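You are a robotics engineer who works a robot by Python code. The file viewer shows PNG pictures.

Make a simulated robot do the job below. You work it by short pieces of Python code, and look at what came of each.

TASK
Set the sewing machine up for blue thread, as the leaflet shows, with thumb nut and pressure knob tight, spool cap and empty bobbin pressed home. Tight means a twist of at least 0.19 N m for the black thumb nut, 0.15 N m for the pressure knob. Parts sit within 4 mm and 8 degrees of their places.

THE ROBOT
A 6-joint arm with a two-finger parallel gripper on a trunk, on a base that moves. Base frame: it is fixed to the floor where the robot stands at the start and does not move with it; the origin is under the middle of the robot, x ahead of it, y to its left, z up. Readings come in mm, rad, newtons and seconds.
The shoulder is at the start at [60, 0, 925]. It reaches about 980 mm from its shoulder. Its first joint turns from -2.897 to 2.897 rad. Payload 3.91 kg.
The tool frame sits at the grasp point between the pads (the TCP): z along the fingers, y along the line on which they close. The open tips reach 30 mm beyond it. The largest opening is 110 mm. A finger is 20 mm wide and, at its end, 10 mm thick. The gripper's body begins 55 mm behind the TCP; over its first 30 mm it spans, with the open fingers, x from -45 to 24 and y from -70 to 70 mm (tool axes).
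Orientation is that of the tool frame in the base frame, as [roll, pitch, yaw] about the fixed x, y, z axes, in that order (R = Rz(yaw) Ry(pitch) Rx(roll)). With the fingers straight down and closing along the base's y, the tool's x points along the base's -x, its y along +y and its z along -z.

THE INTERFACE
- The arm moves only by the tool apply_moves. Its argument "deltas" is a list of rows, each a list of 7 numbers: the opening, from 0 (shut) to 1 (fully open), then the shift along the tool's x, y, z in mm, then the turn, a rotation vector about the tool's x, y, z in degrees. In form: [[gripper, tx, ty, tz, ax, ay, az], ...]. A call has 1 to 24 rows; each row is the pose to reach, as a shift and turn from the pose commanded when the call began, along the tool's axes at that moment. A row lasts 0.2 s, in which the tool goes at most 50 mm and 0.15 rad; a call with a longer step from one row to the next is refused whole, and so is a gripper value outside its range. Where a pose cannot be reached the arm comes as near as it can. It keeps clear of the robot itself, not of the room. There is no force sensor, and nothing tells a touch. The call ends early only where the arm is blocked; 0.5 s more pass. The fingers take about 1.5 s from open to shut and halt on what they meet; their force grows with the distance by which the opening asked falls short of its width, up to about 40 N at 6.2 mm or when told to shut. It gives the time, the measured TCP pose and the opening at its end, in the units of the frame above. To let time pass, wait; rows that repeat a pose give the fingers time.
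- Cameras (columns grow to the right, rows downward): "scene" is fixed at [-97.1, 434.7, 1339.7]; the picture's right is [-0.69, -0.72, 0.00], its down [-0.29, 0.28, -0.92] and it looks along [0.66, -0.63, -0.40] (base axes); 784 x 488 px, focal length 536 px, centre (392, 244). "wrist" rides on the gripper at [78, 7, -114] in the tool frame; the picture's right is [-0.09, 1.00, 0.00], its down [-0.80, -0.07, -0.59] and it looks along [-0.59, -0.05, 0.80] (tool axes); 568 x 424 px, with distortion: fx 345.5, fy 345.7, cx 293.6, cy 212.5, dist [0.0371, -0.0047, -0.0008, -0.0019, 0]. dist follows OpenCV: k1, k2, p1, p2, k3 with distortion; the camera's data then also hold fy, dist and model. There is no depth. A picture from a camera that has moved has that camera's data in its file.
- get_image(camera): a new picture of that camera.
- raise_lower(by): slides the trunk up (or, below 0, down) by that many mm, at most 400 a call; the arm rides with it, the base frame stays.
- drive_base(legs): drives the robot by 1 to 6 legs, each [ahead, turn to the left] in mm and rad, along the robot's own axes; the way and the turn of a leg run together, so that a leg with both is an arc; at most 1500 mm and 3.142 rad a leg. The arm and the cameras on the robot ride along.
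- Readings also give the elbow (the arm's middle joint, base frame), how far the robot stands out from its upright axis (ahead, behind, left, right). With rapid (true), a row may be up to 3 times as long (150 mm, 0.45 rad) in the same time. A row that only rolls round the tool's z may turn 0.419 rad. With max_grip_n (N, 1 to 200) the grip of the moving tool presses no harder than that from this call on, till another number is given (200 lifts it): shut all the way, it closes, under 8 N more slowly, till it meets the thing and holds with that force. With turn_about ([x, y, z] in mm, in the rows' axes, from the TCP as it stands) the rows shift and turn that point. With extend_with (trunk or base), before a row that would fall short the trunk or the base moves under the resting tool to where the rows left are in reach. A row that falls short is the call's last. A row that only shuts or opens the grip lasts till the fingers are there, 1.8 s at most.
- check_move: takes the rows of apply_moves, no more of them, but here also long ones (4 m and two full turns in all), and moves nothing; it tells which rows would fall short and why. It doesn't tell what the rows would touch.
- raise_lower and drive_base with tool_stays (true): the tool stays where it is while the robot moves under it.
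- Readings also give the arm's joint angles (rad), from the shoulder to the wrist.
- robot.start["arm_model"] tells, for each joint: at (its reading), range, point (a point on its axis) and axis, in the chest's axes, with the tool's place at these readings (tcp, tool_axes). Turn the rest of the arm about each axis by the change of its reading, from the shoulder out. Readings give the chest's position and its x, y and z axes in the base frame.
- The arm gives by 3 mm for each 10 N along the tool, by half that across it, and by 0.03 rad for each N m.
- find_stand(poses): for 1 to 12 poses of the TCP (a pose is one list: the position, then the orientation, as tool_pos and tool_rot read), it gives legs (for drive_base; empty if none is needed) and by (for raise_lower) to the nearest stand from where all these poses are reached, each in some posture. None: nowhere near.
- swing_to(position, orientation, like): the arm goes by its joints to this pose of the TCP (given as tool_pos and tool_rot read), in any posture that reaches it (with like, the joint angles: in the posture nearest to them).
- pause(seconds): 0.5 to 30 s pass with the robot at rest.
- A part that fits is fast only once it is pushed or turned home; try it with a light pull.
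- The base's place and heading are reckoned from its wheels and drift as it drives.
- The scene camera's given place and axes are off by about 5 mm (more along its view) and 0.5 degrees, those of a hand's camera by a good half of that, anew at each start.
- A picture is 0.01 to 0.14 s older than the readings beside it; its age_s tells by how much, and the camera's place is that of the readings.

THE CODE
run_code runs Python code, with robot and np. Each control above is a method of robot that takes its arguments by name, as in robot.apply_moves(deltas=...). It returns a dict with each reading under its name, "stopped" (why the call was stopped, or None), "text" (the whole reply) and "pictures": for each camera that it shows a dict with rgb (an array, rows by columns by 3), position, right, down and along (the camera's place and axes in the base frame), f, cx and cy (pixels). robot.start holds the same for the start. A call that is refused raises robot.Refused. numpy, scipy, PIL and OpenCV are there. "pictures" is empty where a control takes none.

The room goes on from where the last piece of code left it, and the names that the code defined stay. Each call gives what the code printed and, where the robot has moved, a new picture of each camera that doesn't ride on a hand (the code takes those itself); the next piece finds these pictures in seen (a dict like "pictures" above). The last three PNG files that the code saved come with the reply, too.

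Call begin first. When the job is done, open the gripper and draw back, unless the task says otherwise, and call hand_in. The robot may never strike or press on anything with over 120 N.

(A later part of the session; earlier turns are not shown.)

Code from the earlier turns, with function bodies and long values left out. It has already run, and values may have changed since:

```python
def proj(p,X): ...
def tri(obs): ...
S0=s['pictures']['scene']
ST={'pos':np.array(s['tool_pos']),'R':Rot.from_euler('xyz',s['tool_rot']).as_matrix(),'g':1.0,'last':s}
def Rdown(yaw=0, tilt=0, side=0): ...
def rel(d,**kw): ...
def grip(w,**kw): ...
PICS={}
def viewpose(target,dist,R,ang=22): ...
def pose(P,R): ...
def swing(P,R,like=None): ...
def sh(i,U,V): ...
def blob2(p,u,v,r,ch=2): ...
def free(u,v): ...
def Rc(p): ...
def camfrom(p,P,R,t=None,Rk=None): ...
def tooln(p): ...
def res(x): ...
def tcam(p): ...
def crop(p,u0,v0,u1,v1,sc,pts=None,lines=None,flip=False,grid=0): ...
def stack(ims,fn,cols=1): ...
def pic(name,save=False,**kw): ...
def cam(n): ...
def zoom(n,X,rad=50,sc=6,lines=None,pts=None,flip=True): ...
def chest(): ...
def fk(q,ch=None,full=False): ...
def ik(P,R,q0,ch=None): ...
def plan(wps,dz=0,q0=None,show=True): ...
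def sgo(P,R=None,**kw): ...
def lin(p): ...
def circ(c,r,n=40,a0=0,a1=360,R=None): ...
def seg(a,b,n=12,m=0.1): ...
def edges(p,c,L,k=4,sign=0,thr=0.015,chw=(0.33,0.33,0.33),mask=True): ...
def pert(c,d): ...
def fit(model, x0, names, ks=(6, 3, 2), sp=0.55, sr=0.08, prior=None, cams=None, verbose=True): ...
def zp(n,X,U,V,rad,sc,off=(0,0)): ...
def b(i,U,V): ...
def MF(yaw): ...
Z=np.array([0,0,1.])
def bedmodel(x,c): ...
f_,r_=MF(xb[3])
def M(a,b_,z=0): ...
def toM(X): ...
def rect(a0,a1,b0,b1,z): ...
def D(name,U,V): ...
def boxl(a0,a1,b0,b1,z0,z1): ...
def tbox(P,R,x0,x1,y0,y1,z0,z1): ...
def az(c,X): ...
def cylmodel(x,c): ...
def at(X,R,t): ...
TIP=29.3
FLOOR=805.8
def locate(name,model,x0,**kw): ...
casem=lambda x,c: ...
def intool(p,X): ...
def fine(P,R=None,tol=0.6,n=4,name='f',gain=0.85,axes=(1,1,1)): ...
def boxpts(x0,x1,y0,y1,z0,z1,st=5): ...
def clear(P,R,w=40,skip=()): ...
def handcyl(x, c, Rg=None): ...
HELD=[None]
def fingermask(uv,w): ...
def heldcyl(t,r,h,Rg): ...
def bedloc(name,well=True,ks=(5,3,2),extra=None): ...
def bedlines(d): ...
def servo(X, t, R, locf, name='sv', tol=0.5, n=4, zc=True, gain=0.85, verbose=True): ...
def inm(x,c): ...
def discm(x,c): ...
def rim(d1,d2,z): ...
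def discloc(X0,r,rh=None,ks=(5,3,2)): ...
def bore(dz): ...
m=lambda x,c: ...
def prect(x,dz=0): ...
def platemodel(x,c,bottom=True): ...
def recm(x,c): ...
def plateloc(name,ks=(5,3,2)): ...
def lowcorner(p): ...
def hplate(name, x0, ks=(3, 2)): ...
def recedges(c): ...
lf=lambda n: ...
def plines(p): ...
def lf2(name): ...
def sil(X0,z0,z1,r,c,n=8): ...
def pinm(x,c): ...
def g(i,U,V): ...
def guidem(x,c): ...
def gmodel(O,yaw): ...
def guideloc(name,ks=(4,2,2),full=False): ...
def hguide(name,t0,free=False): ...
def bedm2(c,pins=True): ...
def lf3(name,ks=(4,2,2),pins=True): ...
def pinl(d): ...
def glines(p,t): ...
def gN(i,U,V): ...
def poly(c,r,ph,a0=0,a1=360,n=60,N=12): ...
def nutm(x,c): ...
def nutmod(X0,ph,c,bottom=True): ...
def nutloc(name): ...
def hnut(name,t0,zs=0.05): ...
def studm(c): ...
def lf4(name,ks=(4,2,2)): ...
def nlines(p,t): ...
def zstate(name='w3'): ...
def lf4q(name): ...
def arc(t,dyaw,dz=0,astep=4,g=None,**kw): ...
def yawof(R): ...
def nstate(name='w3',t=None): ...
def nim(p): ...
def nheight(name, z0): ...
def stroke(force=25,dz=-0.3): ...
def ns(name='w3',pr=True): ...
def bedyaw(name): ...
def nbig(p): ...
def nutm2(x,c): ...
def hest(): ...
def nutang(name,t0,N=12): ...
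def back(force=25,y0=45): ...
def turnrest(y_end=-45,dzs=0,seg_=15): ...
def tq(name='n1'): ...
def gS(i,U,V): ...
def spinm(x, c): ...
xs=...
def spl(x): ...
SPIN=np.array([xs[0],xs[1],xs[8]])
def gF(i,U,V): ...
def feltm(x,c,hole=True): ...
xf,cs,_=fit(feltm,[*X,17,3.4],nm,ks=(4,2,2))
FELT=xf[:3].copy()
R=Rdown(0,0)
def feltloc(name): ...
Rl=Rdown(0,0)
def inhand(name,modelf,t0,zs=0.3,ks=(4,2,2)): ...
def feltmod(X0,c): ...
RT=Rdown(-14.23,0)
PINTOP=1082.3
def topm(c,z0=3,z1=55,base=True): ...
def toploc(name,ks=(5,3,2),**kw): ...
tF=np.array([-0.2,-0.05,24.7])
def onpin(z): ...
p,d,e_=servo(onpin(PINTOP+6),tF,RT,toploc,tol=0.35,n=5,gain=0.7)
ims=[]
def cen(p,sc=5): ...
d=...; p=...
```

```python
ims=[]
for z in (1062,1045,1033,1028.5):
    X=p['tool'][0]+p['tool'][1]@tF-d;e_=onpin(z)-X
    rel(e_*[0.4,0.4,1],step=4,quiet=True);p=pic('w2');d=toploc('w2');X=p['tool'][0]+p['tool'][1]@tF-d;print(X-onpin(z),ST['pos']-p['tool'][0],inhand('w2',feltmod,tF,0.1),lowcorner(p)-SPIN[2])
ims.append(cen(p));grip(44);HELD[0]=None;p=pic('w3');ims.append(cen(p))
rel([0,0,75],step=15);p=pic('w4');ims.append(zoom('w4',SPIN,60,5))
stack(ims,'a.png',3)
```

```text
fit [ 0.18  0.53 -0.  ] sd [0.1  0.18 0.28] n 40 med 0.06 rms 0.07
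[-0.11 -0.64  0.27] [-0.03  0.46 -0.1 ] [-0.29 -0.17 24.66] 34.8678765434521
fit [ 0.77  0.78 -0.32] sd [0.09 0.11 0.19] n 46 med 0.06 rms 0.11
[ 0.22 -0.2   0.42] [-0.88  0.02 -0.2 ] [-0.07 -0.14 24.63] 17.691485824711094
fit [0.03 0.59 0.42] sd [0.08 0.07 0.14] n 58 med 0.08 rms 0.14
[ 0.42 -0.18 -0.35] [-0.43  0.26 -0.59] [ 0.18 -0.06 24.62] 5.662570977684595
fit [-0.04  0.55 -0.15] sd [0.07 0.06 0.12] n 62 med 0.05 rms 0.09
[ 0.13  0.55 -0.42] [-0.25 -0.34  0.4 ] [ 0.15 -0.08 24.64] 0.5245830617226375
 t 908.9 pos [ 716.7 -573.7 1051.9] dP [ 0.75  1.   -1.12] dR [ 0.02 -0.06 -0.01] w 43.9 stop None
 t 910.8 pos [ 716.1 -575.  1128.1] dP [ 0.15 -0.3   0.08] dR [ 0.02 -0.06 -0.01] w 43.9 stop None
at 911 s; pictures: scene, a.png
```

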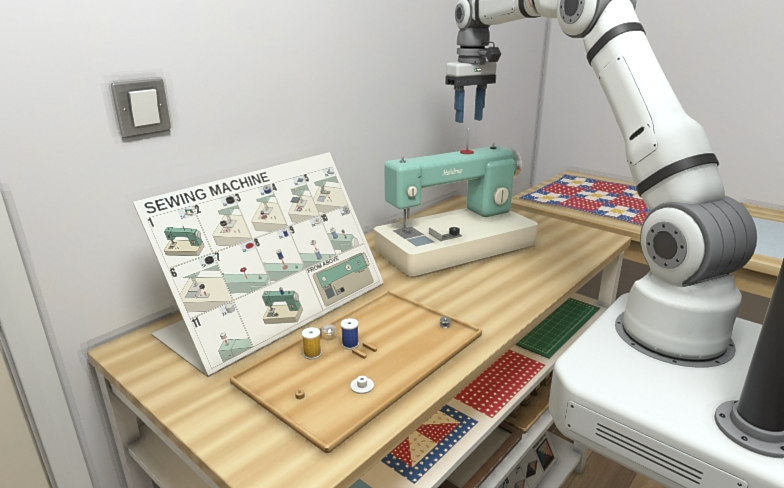

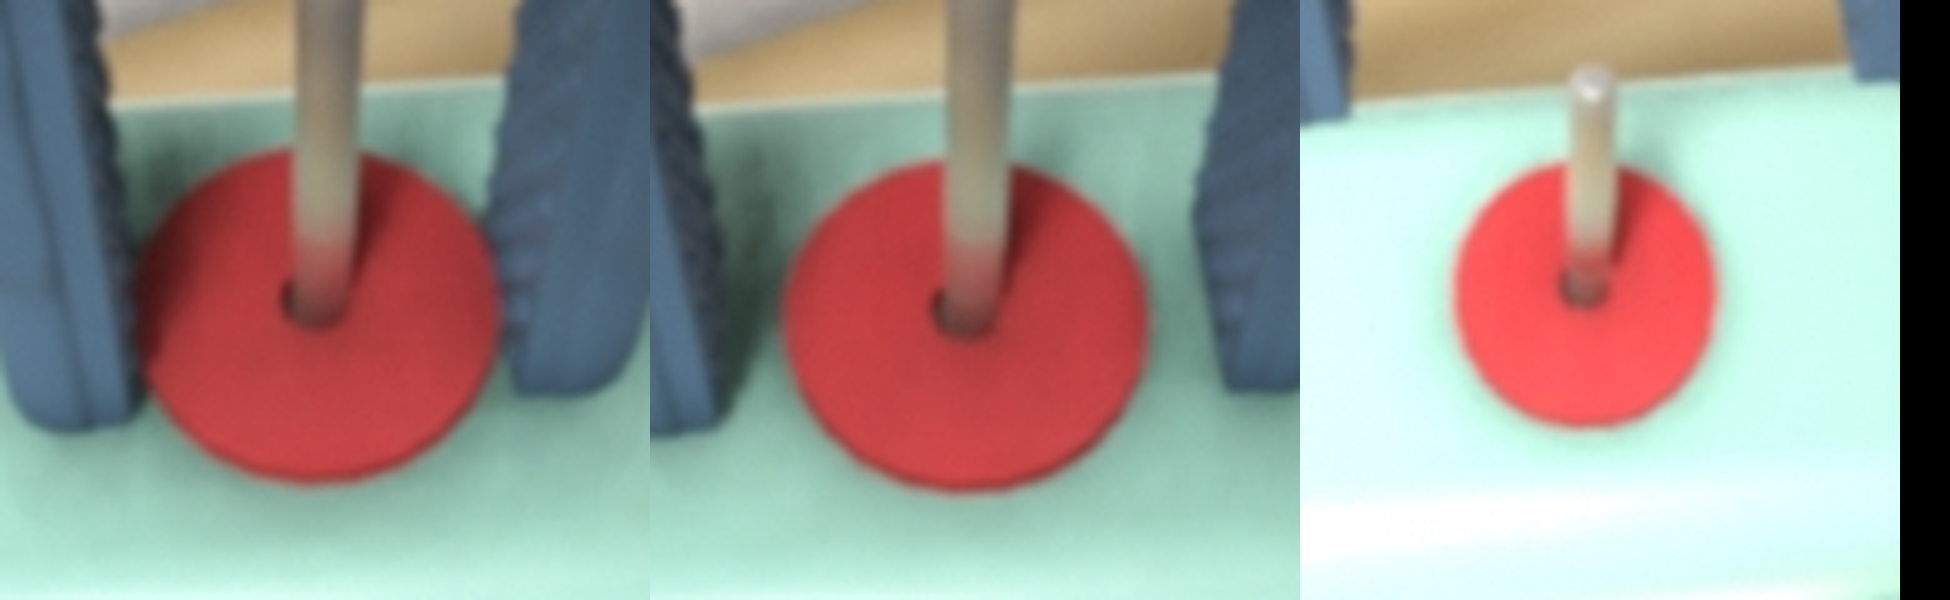

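```python
sgo(ST['pos']-f_*100+Z*10);grip(110);sgo([520,-250,1100]);
SC=np.array([545,-47,835.]);nm=[]
for i,(yw,tl,d_) in enumerate([(0,0,225),(50,18,225),(95,22,225),(130,15,235),(-45,15,225),(-80,20,235)]):
    R=Rdown(yw,tl);P=viewpose(SC,d_,R,ang=18)
    if i==0:sgo([P[0],P[1],980],R)
    sgo(P,R,quiet=True);n='SB%d'%i;pic(n);nm.append(n);print(P,ST['last']['joint angles'])
SBN=nm
stack([zoom(n,SC,75,4) for n in nm],'b.png',3)
```

```text
t 912.5 pos [ 619.1 -550.5 1139.1] dP [ 0.08 -0.38  1.08] dR [ 0.02 -0.06 -0.01] w 43.9 stop None
 t 913.7 pos [ 618.2 -549.4 1137.4] dP [-0.82  0.72 -0.62] dR [ 0.02 -0.06 -0.01] w 110.1 stop None
 t 915.8 pos [ 520.  -249.3 1097.3] dP [ 0.   0.7 -2.7] dR [-0.23 -0.06  0.04] w 110.1 stop None
 t 917.5 pos [553.3 -45.7 981.8] dP [-0.17  1.55  1.8 ] dR [-0.09 -0.06 -0.09] w 110.1 stop None
[553.47 -47.25 934.99] [-0.525, 0.545, 0.0, 1.775, -0.002, 0.822, 0.63]
[530.51 -64.66 932.71] [-0.487, 0.393, 0.0, 2.089, 0.239, 0.363, -0.492]
[547.83 -76.47 930.88] [-0.344, 0.471, 0.0, 1.974, 0.616, 0.648, -1.702]
[559.84 -64.76 942.16] [-0.393, 0.546, 0.0, 1.768, 0.326, 0.904, -1.983]
[532.31 -34.66 933.77] [-0.668, 0.529, 0.0, 1.831, -0.367, 0.81, 1.817]
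[539.42 -15.09 939.74] [-0.691, 0.648, 0.0, 1.611, -0.318, 1.112, 2.363]
at 933 s; pictures: scene, b.png
```

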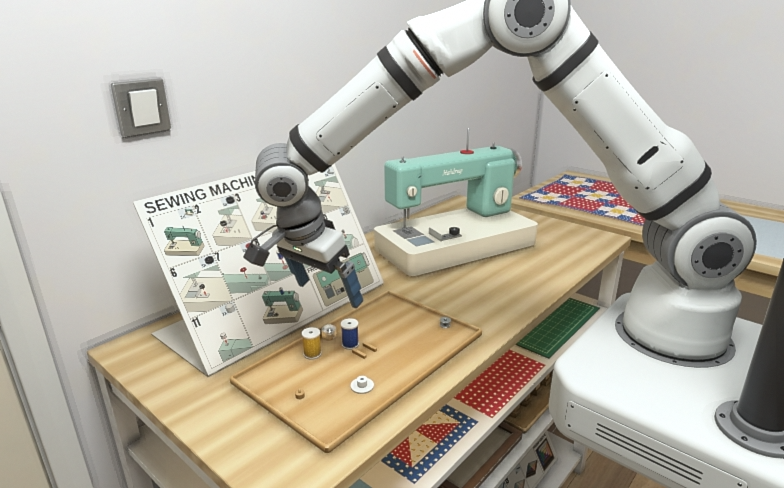

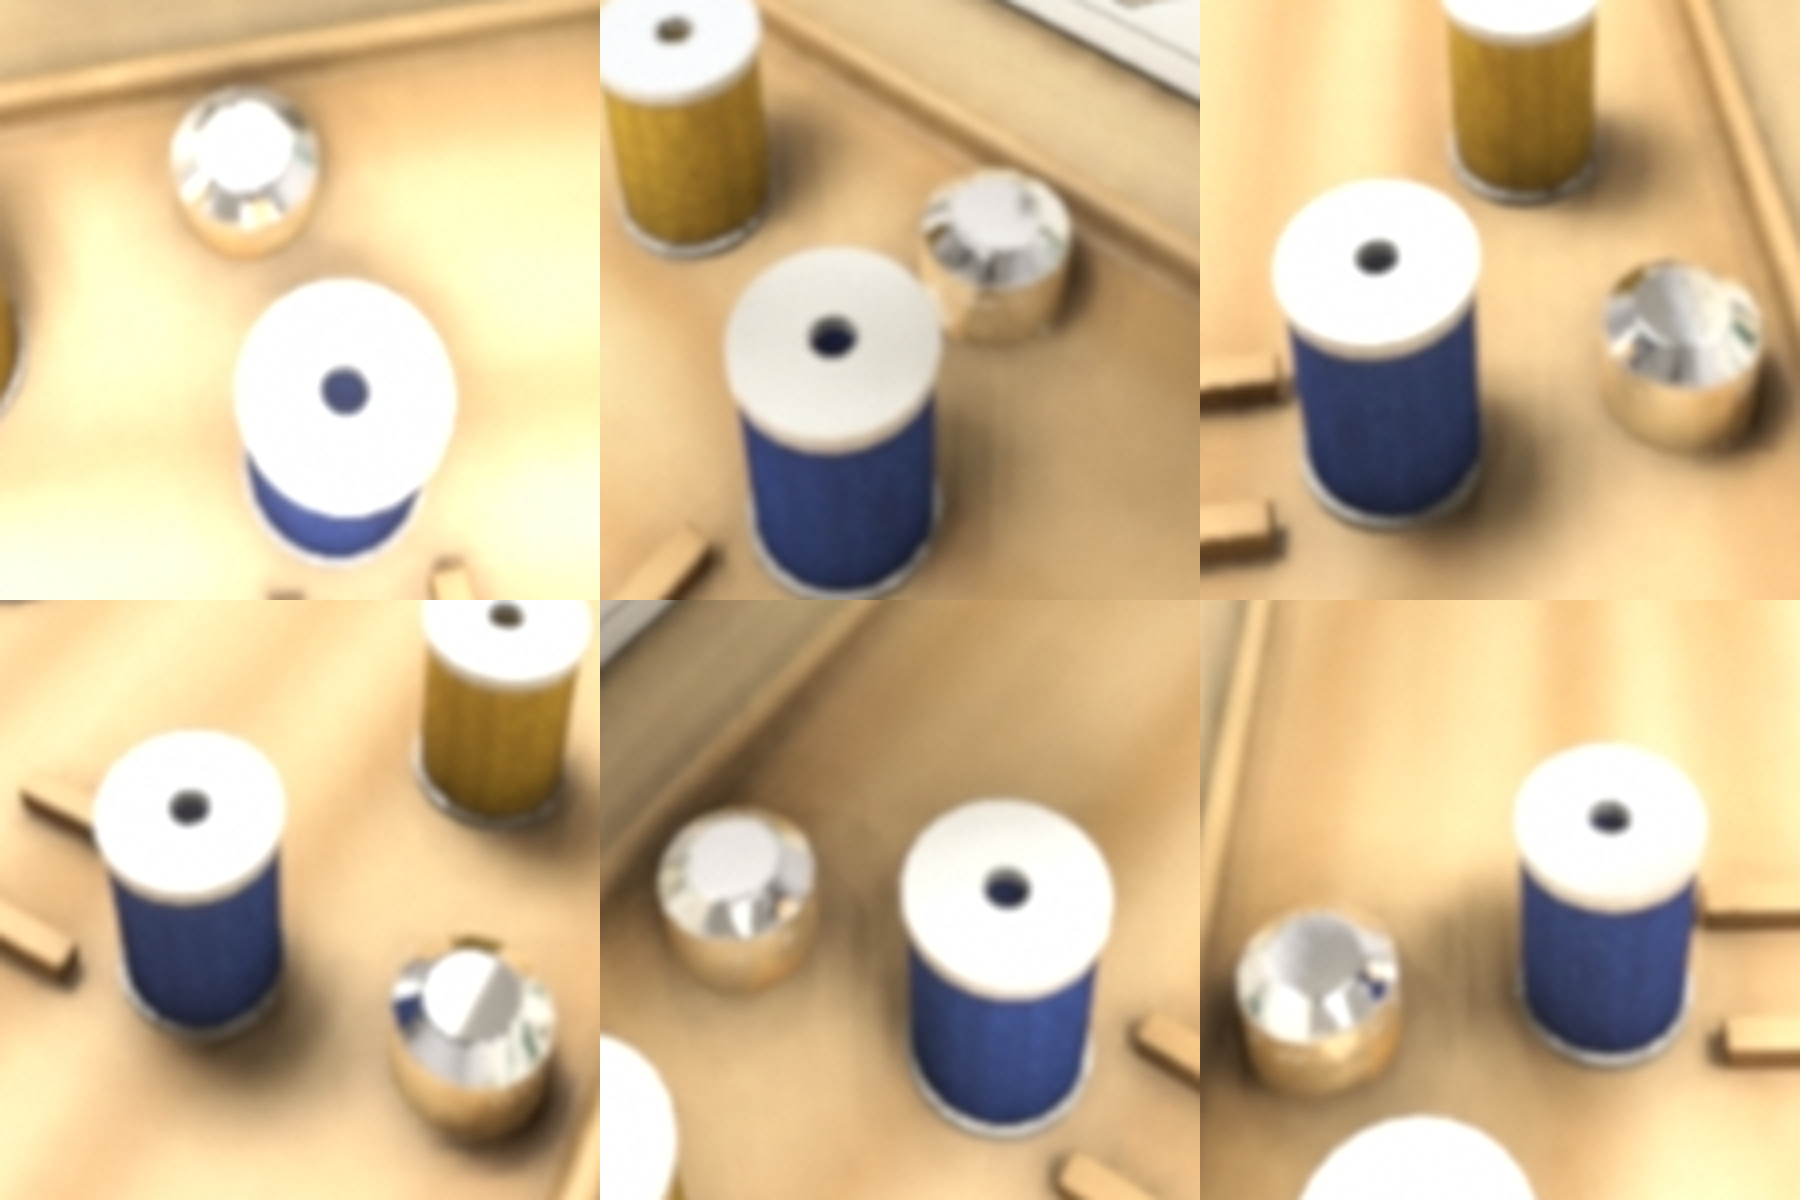

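```python
def gB(i,U,V): return zp('SB%d'%i,SC,U,V,75,4,(600*(i%3),600*(i//3)))
X,e_=tri([gB(0,345,391),gB(1,833,336),gB(2,1377,256),gB(3,189,807),gB(4,1007,888),gB(5,1610,817)]);print(X,e_)
SX=X.copy()
def spoolm(x,c):
    a=az(c,SX)
    return [(circ(x[:3],x[3],40,a+80,a+280),{'chw':(0,0,1)}),(circ(x[:3],x[4],24),{'k':2})]
xsp,cs,_=fit(spoolm,[*X,15,3.3],SBN,ks=(3,2,2))
for n,c in zip(SBN,cs):PICS[n]['cam2']=c
def gB2(i,U,V):
    _,u,v=gB(i,U,V);return (cs[i],u,v)
K_,e_=tri([gB2(0,246,146),gB2(1,994,206),gB2(2,1683,305),gB2(3,472,993),gB2(4,737,851),gB2(5,1316,953)]);print('knob top',K_,e_)
SPL=xsp[:3].copy();R=Rdown(0,0);tS=np.array([0,0,TIP-22])
sgo(at(SPL+Z*75,R,tS),R);grip(44);sgo(at(SPL+Z*32,R,tS),step=20)
def spoolmod(X0,c):
    a=az(c,X0);return [(circ(X0,xsp[3],40,a+80,a+280),{'chw':(0,0,1)}),(circ(X0,xsp[4],24),{'k':3})]
def spoolloc(name):
    x_,_,_=fit(lambda x,c:spoolmod(SPL+x,c),[0,0,0],[name],sp=0,ks=(6,3,2),prior=[3,3,0.2],verbose=False);return x_
p,d,e_=servo(SPL+Z*28,tS,R,spoolloc,tol=0.7);print(d)
rel([0,0,-28+e_[2]],step=8)
p,d,e_=servo(SPL,tS,R,spoolloc,tol=0.6,gain=0.7);print(d)
zoom('sv',SPL,70,5,lines=[L for L,o in spoolmod(SPL+d,p['cam'])]).save('a.png')
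```

```text
[527.46 -51.72 849.09] [0.9, 1.7, 0.8, 1.2, 1.1, 0.9]
fit [527.59 -51.84 849.27  15.09   3.32] sd [0.3  0.32 0.56 0.05 0.03] n 382 med 0.1 rms 0.2
knob top [574.48 -41.15 826.04] [0.6, 1.1, 0.9, 0.3, 1.0, 1.0]
 t 935.7 pos [527.6 -51.1 929.5] dP [ 0.01  0.74 -2.07] dR [ 0.09 -0.06  0.09] w 110.1 stop None
 t 940.2 pos [528.2 -51.7 930.7] dP [ 0.61  0.14 -0.87] dR [-0.03  0.06  0.21] w 44.7 stop None
 t 941.3 pos [529.9 -51.  888. ] dP [ 2.31  0.84 -0.57] dR [-0.03  0.06  0.21] w 44.7 stop None
  err [-0.36 -0.84 -3.94]
  err [-0.31 -0.05  0.39]
[-0.05  0.46 -0.02]
 t 943.9 pos [528.6 -50.8 858.9] dP [1.31 1.75 1.3 ] dR [-0.03  0.06  0.21] w 44.7 stop None
  err [ 0.8   0.16 -2.51]
  err [0.19 0.16 0.38]
[ 0.02  0.32 -0.15]
at 945 s; pictures: scene, a.png
```

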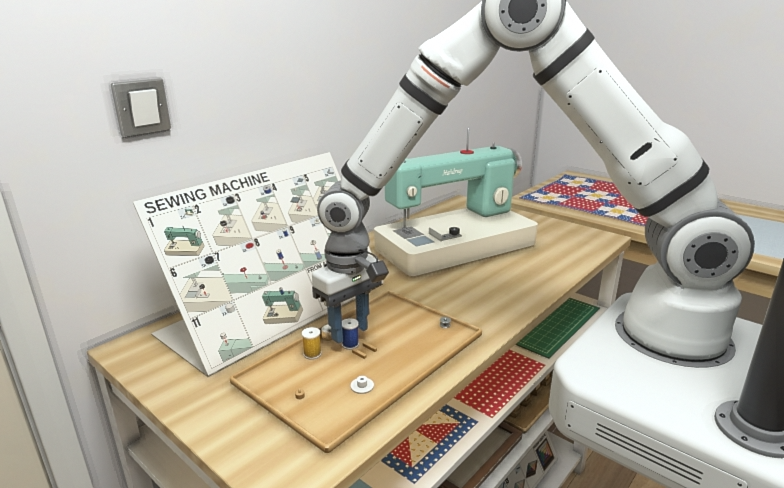

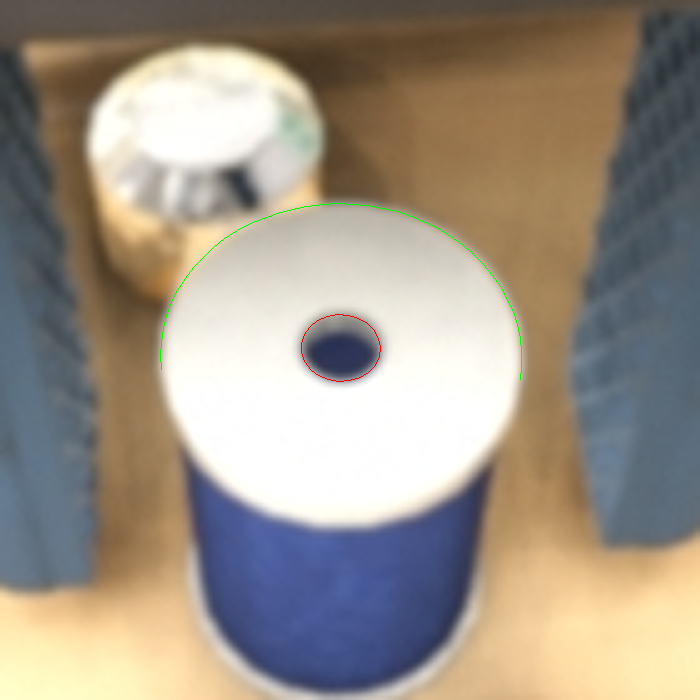

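```python
def botmod(X0,c):
    a=az(c,X0);return [(circ(X0,14.0,30,a-65,a+65),{'chw':(1,0,0),'k':3})]
p0=PICS['sv'];t0=intool(p0,SPL+d);tb0=inhand('sv',botmod,t0+[0,0,41],0.01);print('standing',t0,tb0)
grip(0,max_grip_n=20);p=pic('p3');d=spoolloc('p3');tS=intool(p,SPL+d);print(tS,inhand('p3',botmod,tS+[0,0,41],0.01))
rel([0,0,12],step=5);rel([0,0,60]);p=pic('p4');print(inhand('p4',spoolmod,tS,0.05),inhand('p4',botmod,tS+[0,0,41],0.01))
stack([crop(PICS[n],220,95,360,235,5).rotate(180) for n in('p3','p4')],'a.png',2)
```

```text
standing [-0.19  0.16  6.92] [-0.1   0.14 47.92]
 t 946.8 pos [527.3 -51.1 856.3] dP [-0.55  1.34  0.46] dR [-0.21 -0.    0.15] w 27.9 stop None
[ 0.14 -0.11  6.78] [ 0.24 -0.07 47.78]
 t 948.4 pos [528.5 -53.3 868.5] dP [ 0.65 -0.86  0.66] dR [-0.09 -0.    0.15] w 27.9 stop None
 t 949.2 pos [527.1 -51.9 926.5] dP [-0.75  0.54 -1.34] dR [-0.09 -0.    0.15] w 27.9 stop None
[ 0.25 -0.17  6.78] [ 0.48 -0.06 47.78]
at 950 s; pictures: scene, a.png
```

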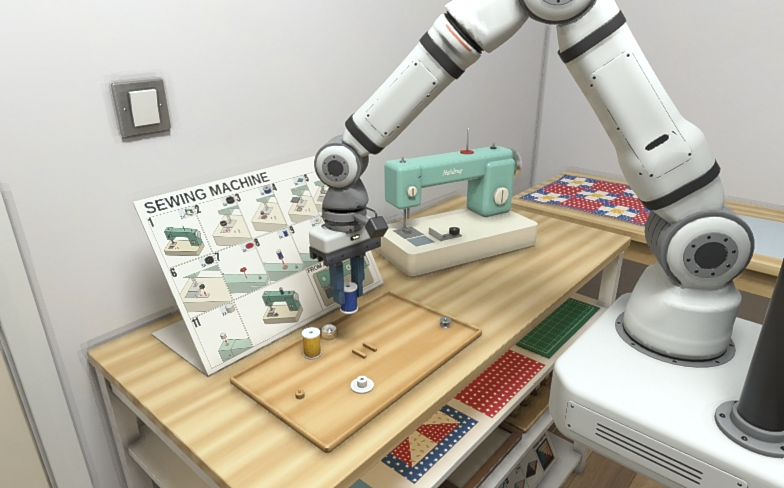

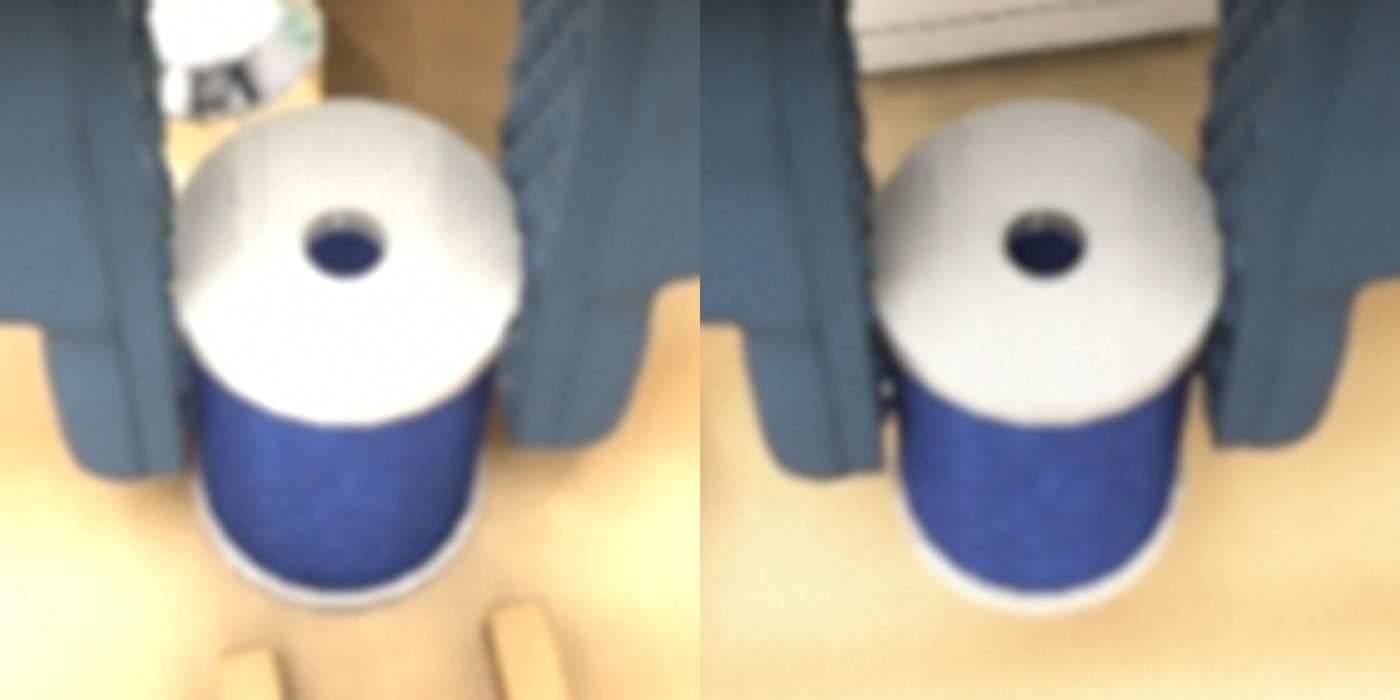

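```python
tSb=np.array([0.3,-0.1,50.2]);tS=np.array([0.25,-0.15,6.8])
sgo([520,-100,1000]);sgo([540,-330,1165],RT);sgo(at(onpin(PINTOP+25),RT,tSb)-f_*30);sgo(at(onpin(PINTOP+14),RT,tSb),step=15)
HELD[0]=heldcyl(tS,15.2,43.4,RT)
lf=lambda n:toploc(n,z0=12,base=False)
rel([0,0,-10],step=5)
p,d,e_=servo(onpin(PINTOP+3),tSb,RT,lf,tol=0.35,n=5,gain=0.7)
print(inhand('sv',spoolmod,tS,0.05),inhand('sv',botmod,tS+[0,0,41],0.01))
crop(p,100,20,420,240,4,lines=[proj(p['cam'],L+d) for L,o in topm(p['cam'])]).rotate(180).save('a.png')
```

```text
t 950.7 pos [520.4 -98.9 998.5] dP [ 0.4  1.1 -1.5] dR [-0.21 -0.    0.15] w 27.9 stop None
 t 952.8 pos [ 538.2 -330.4 1164.9] dP [-1.8 -0.4 -0.1] dR [-0.03  0.24 -0.01] w 27.9 stop None
 t 954.8 pos [ 686.6 -569.8 1157.9] dP [-0.93 -1.65  0.4 ] dR [-0.05  0.19 -0.07] w 27.9 stop None
 t 955.8 pos [ 715.5 -575.8 1147.3] dP [-1.11 -0.28  0.8 ] dR [-0.03  0.24 -0.07] w 27.9 stop None
 t 956.6 pos [ 716.2 -575.6 1136.6] dP [-0.41 -0.08  0.1 ] dR [-0.03  0.24 -0.07] w 27.9 stop None
fit [0.55 0.15 0.04] sd [0.1  0.12 0.25] n 46 med 0.09 rms 0.11
  err [ 0.49  0.58 -1.15]
fit [0.74 1.21 0.27] sd [0.1  0.13 0.31] n 48 med 0.08 rms 0.16
  err [-0.4   0.56 -0.34]
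fit [0.71 1.28 0.26] sd [0.1  0.13 0.31] n 48 med 0.08 rms 0.16
  err [-0.43  0.54 -0.34]
fit [0.58 0.87 0.61] sd [0.14 0.23 0.52] n 44 med 0.09 rms 0.17
  err [ 0.25 -0.44 -0.49]
fit [0.67 0.54 0.28] sd [0.12 0.2  0.41] n 42 med 0.12 rms 0.17
  err [0.82 0.1  0.39]
fit [ 0.34 -0.12  0.47] sd [0.13 0.2  0.46] n 44 med 0.07 rms 0.15
  err [0.01 0.15 1.06]
[ 0.24 -0.06  6.8 ] [ 0.48 -0.05 47.8 ]
at 962 s; pictures: scene, a.png
```

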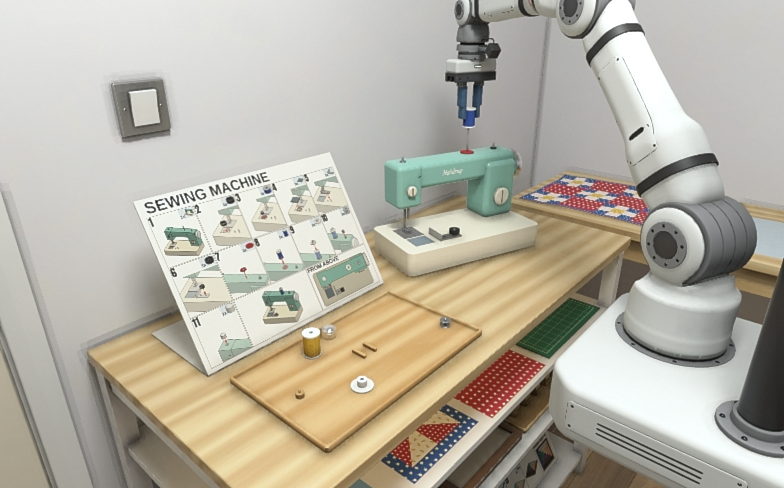

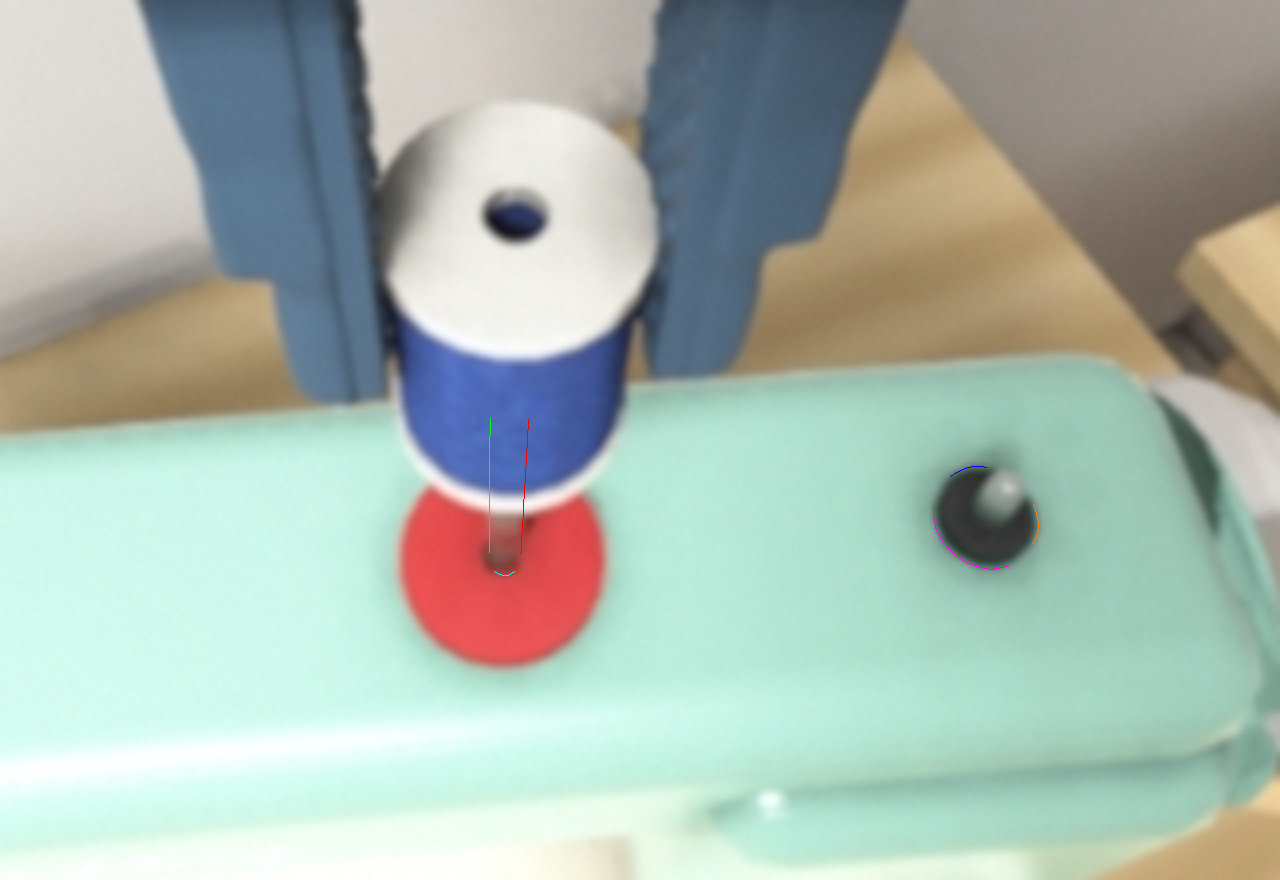

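```python
def lfq(name):
    x_,_,_=fit(lambda x,c:[(L+x,o) for L,o in topm(c,z0=12,base=False)],[0.4,0.6,0.2],[name],sp=0,ks=(5,3,2),prior=[1.5,1.5,0.15],verbose=False);return x_
ok=True
for z in (PINTOP-1,PINTOP-4,PINTOP-10,PINTOP-25,1040,1030,1026.3):
    X=p['tool'][0]+p['tool'][1]@tSb-d;e_=onpin(z)-X
    rel(e_*[0.4,0.4,1],step=3,quiet=True);p=pic('w2');d=lfq('w2');X=p['tool'][0]+p['tool'][1]@tSb-d
    t1=inhand('w2',spoolmod,tS,0.05);print(round(z,1),X-onpin(z),ST['pos']-p['tool'][0],t1,inhand('w2',botmod,tS+[0,0,41],0.01))
    if (X-onpin(z))[2]>2 or np.abs(t1-tS).max()>0.8: ok=False;break
crop(p,200,70,380,240,5).rotate(180).save('a.png');print(ok)
```

```text
1081.3 [ 0.18 -0.39  0.11] [-0.01  1.34  0.37] [ 0.25 -0.07  6.8 ] [ 0.49 -0.04 47.8 ]
1078.3 [0.07 0.67 1.11] [ 0.38  0.45 -0.73] [ 0.23 -0.07  6.8 ] [ 0.39 -0.07 47.8 ]
1072.3 [-0.05  0.55  0.39] [ 0.02  0.   -1.11] [ 0.24 -0.07  6.8 ] [ 0.42 -0.06 47.8 ]
1057.3 [ 0.61 -0.33 -1.28] [-1.39  0.17  0.18] [ 0.23 -0.07  6.8 ] [ 0.45 -0.06 47.8 ]
1040 [ 1.04 -0.01 -0.37] [-1.38 -1.22  0.56] [ 0.18 -0.01  6.8 ] [ 0.47 -0.02 47.8 ]
1030 [-0.36  0.15  0.98] [-0.23 -0.12 -0.43] [ 0.38 -0.14  6.8 ] [ 0.44 -0.02 47.8 ]
1026.3 [ 0.11  0.02 -0.72] [-0.32  0.38  0.29] [ 0.44 -0.1   6.8 ] [ 0.4  -0.03 47.8 ]
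True
at 973 s; pictures: scene, a.png
```

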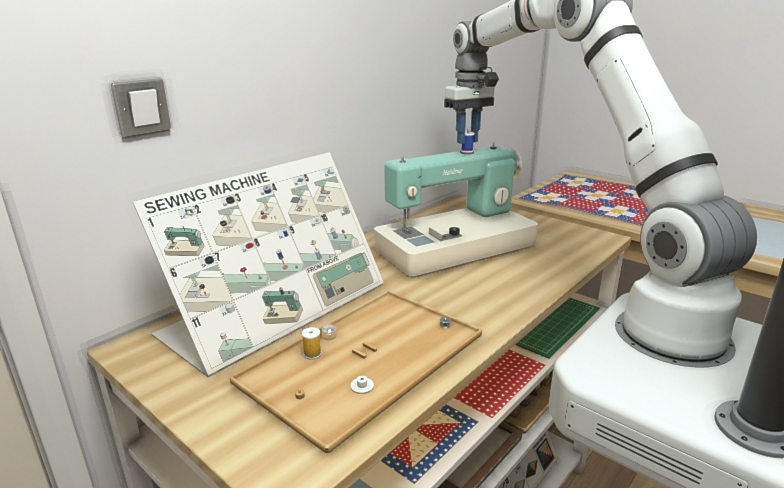

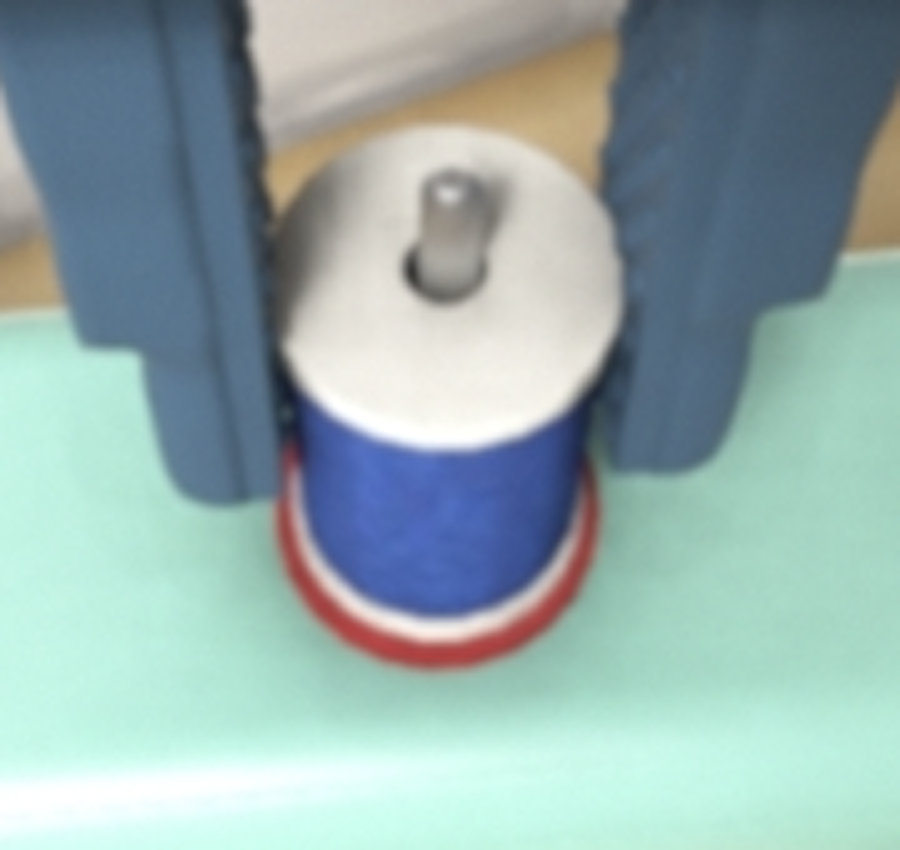

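```python
grip(46);HELD[0]=None;p=pic('w3');print(inhand('w3',spoolmod,tS,1))
rel([0,0,55],step=15);grip(110);nm=[]
for i,(yw,tl,d_) in enumerate([(-14,25,225),(40,20,225),(-70,20,225)]):
    R=Rdown(yw,tl);P=viewpose(onpin(1065)+r_*15,d_,R,ang=17);assert clear(P,R,110)[0]>25
    sgo(P,R,quiet=True);n='SQ%d'%i;pic(n);nm.append(n)
def m(x,c):
    a=az(c,onpin(1069));return [(circ(x[:3],xsp[3],30,a+110,a+250),{'chw':(1,0,0)}),(circ(x[:3]-Z*41,14,30,a-55,a+55),{'chw':(1,0,0),'k':3})]+spinm(xs,c)[2:]
xq,cs,dv=fit(m,onpin(1069.2),nm,ks=(4,2,2));print(xq-onpin(0))
stack([zoom(c,onpin(1055),60,5,lines=[circ(xq,15.1),circ(onpin(PINTOP-2),2.5)]) for c in cs],'a.png',3)
SPTOP=xq[2]
sgo([600,-480,1180],Rdown(-14,5));sgo([450,-100,1000],Rdown(0,0))
CC=np.array([426,5,814.]);nm=[]
for i,(yw,tl,d_) in enumerate([(0,0,215),(50,22,215),(100,25,215),(-45,22,220),(-90,25,220)]):
    R=Rdown(yw,tl);P=viewpose(CC,d_,R,ang=18)
    if i==0:sgo([P[0],P[1],960],R)
    sgo(P,R,quiet=True);n='CA%d'%i;pic(n);nm.append(n);print(P,ST['last']['joint angles'])
stack([zoom(n,CC,50,6) for n in nm]+[crop(S0,342,364,382,404,15)],'b.png',3)
```

```text
t 973.5 pos [ 717.6 -574.2 1075.5] dP [ 1.08  0.58 -0.76] dR [-0.09  0.26  0.04] w 45.9 stop None
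[ 0.31 -0.15  7.6 ]
 t 975.3 pos [ 717.6 -574.5 1132.7] dP [1.08 0.28 1.44] dR [-0.03  0.24 -0.07] w 45.9 stop None
 t 976.4 pos [ 714.2 -575.2 1131.7] dP [-2.32 -0.42  0.44] dR [-0.    0.36 -0.07] w 109.3 stop None
fit [ 716.24 -575.21 1069.71] sd [0.16 0.2  0.31] n 255 med 0.1 rms 0.23
[  -0.06    0.33 1069.71]
 t 986.6 pos [ 599.6 -480.9 1181. ] dP [-0.4 -0.9  1. ] dR [-0.03  0.02  0.1 ] w 109.3 stop None
 t 989.6 pos [449.8 -99.5 998.1] dP [-0.2  0.5 -1.9] dR [-0.09  0.06 -0.09] w 109.3 stop None
 t 990.6 pos [437.9   4.9 959.6] dP [ 0.34  0.45 -0.4 ] dR [-0.21  0.17 -0.09] w 109.3 stop None
[437.56   4.45 904.48] [-0.75, 0.496, 0.0, 1.967, 0.002, 0.679, 0.852]
[411.53 -13.11 902.22] [-0.77, 0.353, 0.0, 2.313, 0.024, 0.087, -0.024]
[431.36 -22.24 900.89] [-0.555, 0.424, 0.0, 2.204, 0.941, 0.483, -1.925]
!! t: 999.0
tool_pos: [423.8, -5.7, 902.1]
tool_rot: [3.113, 0.423, -2.325]
width: 109.3
joint angles: [-0.756, 0.37, 0.0, 2.295, 0.188, 0.052, -0.15]
elbow: [239.0, -224.8, 1402.0]
out of reach, approached as far as the arm can: row 8 (row 8: the arm can't take that pose from this posture; short by 2.0 mm and 0.087 rad)
joints allow a turn about the tool's z of: [3.316, -3.142]
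trunk travel left (down, up): [-467.0, 143.0]
robot x, y, heading: [60.7, -367.5, 0.104]
stands out: [457.0, 260.0, 385.0, 263.0]
chest position: [60.0, -366.7, 1042.0]
chest axes: [[0.9947, 0.1025, -0.0001], [-0.1025, 0.9947, 0.0], [0.0001, 0.0, 1.0]]
 t 999.0 pos [423.8  -5.7 902.1] dP [ 16.74 -29.08  -3.95] dR [ 1.72 -2.47 92.41] w 109.3 stop None
[407.06  23.38 906.05] [-0.757, 0.372, 0.0, 2.295, 0.19, 0.052, -0.152]
!! t: 1000.1
tool_pos: [423.9, -5.5, 902.5]
tool_rot: [3.105, 0.427, -2.351]
width: 109.3
joint angles: [-0.759, 0.37, 0.0, 2.295, 0.112, 0.051, -0.047]
elbow: [239.0, -224.8, 1402.0]
out of reach, approached as far as the arm can: row 1 (row 1: the arm can't take that pose from this posture; short by 1.0 mm and 0.105 rad)
joints allow a turn about the tool's z of: [3.142, -3.316]
trunk travel left (down, up): [-467.0, 143.0]
robot x, y, heading: [60.7, -367.5, 0.104]
stands out: [456.0, 260.0, 386.0, 263.0]
chest position: [60.0, -366.7, 1042.0]
chest axes: [[0.9947, 0.1025, -0.0001], [-0.1025, 0.9947, -0.0001], [0.0001, 0.0001, 1.0]]
 t 1000.1 pos [423.9  -5.5 902.5] dP [ -1.7  -41.67  -2.04] dR [  2.52  -0.29 136.16] w 109.3 stop None
[425.6   36.17 904.54] [-0.759, 0.37, 0.0, 2.295, 0.112, 0.052, -0.047]
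at 1001 s; pictures: scene, a.png, b.png
```

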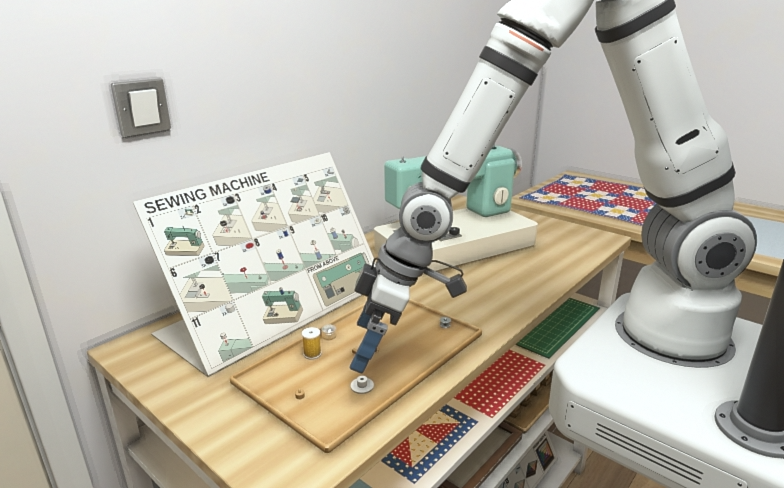

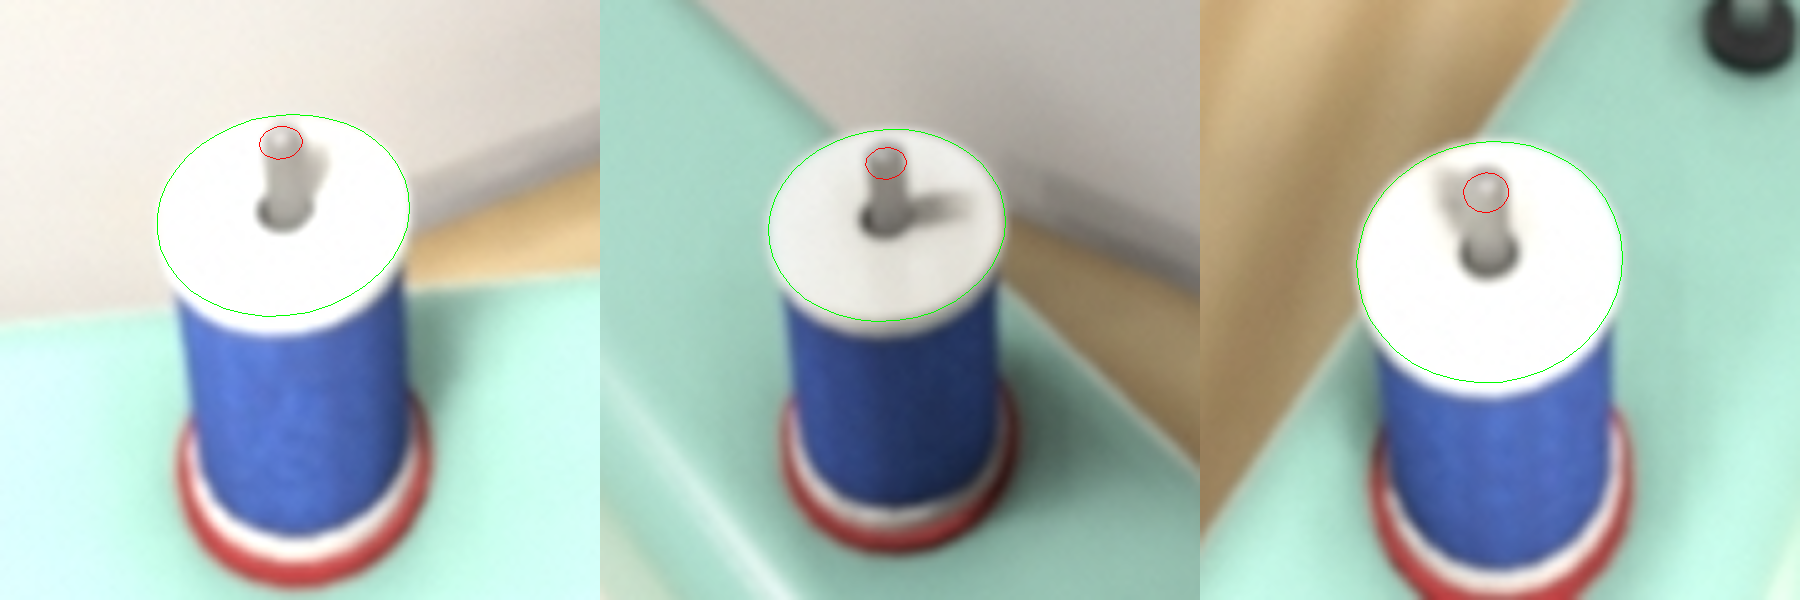

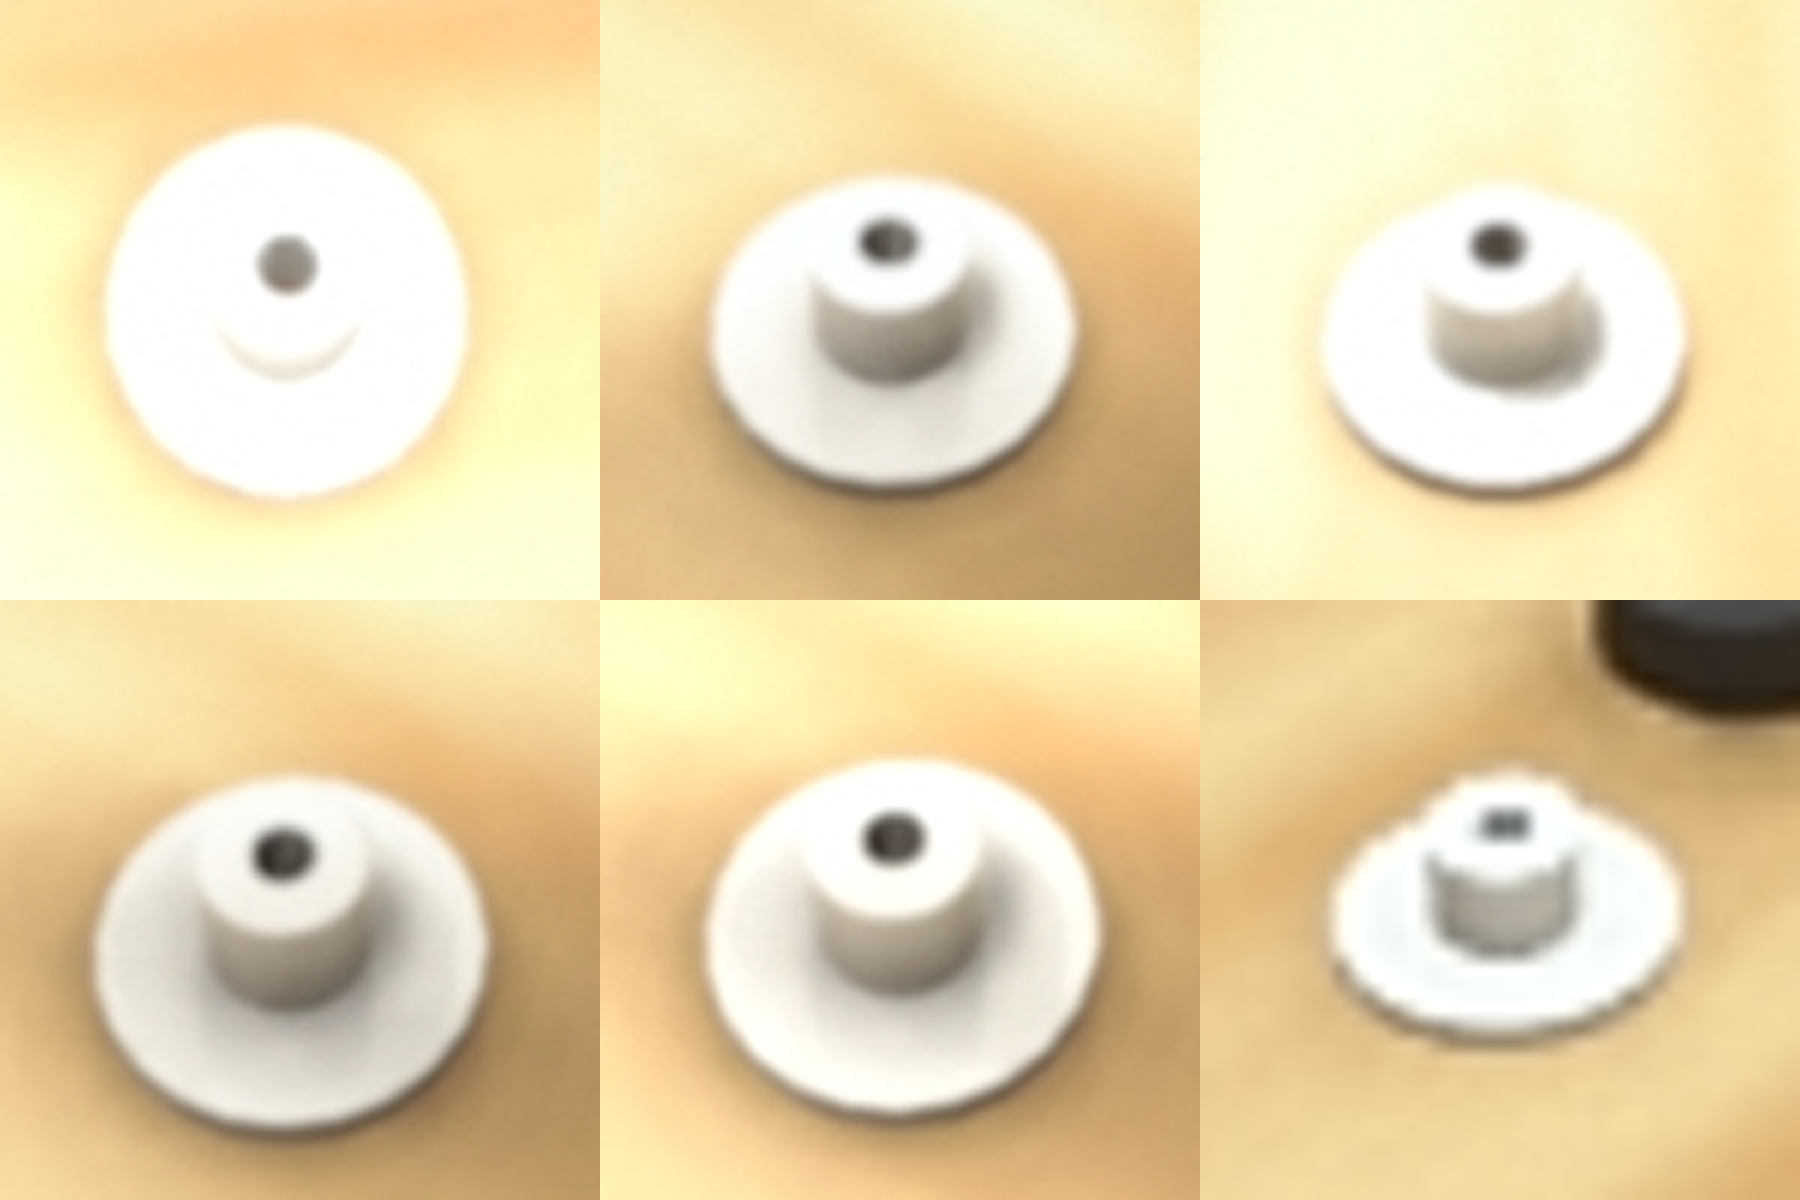

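```python
swing([437,5,930],Rdown(0,0),like=[-0.75,0.5,0,1.97,0,0.68,0.85])
nm=['CA0','CA1','CA2','CA3']
for i,(yw,tl,d_) in enumerate([(-45,22,220),(-90,25,220)]):
    R=Rdown(yw,tl);P=viewpose(CC,d_,R,ang=18);sgo(P,R,quiet=True);n='CA%d'%(5+i);pic(n);nm.append(n)
def capmod(X0,c,g=None):
    g=CAPG if g is None else g
    rh,rb,rd,hb=g;a=az(c,X0)
    return [(circ(X0,rh,24),{'k':3}),(circ(X0,rb,16,a-55,a+55),{'k':2}),(circ(X0-Z*hb,rd,30,a+35,a+135),{'chw':(0,0,1)}),(circ(X0-Z*hb,rd,30,a-135,a-35),{'chw':(0,0,1)}),(circ(X0-Z*hb,rd,16,a-35,a+35),{'chw':(0,0,1)})]
xk,cs,_=fit(lambda x,c:capmod(x[:3],c,x[3:]),[426.5,5.3,819.3,3.1,7.5,18,11],nm,ks=(4,2,2))
CAP=xk[:3].copy();CAPG=xk[3:].copy()
stack([zoom(c,CC,50,5,lines=[L for L,o in capmod(CAP,c)]+[circ(np.r_[CAP[:2],FLOOR],CAPG[2])]) for c in cs],'b.png',3)
```

```text
swing t 1002.3 pos [436.5   5.  930.3] dP [-0.5  0.   0.3] dR [-0.15 -0.06 -0.15] w 109.3 stop None
fit [426.41   5.82 819.53   2.88   8.13  17.86  11.01] sd [0.32 0.28 0.47 0.03 0.05 0.04 0.07] n 693 med 0.09 rms 0.18
at 1007 s; pictures: scene, b.png
```

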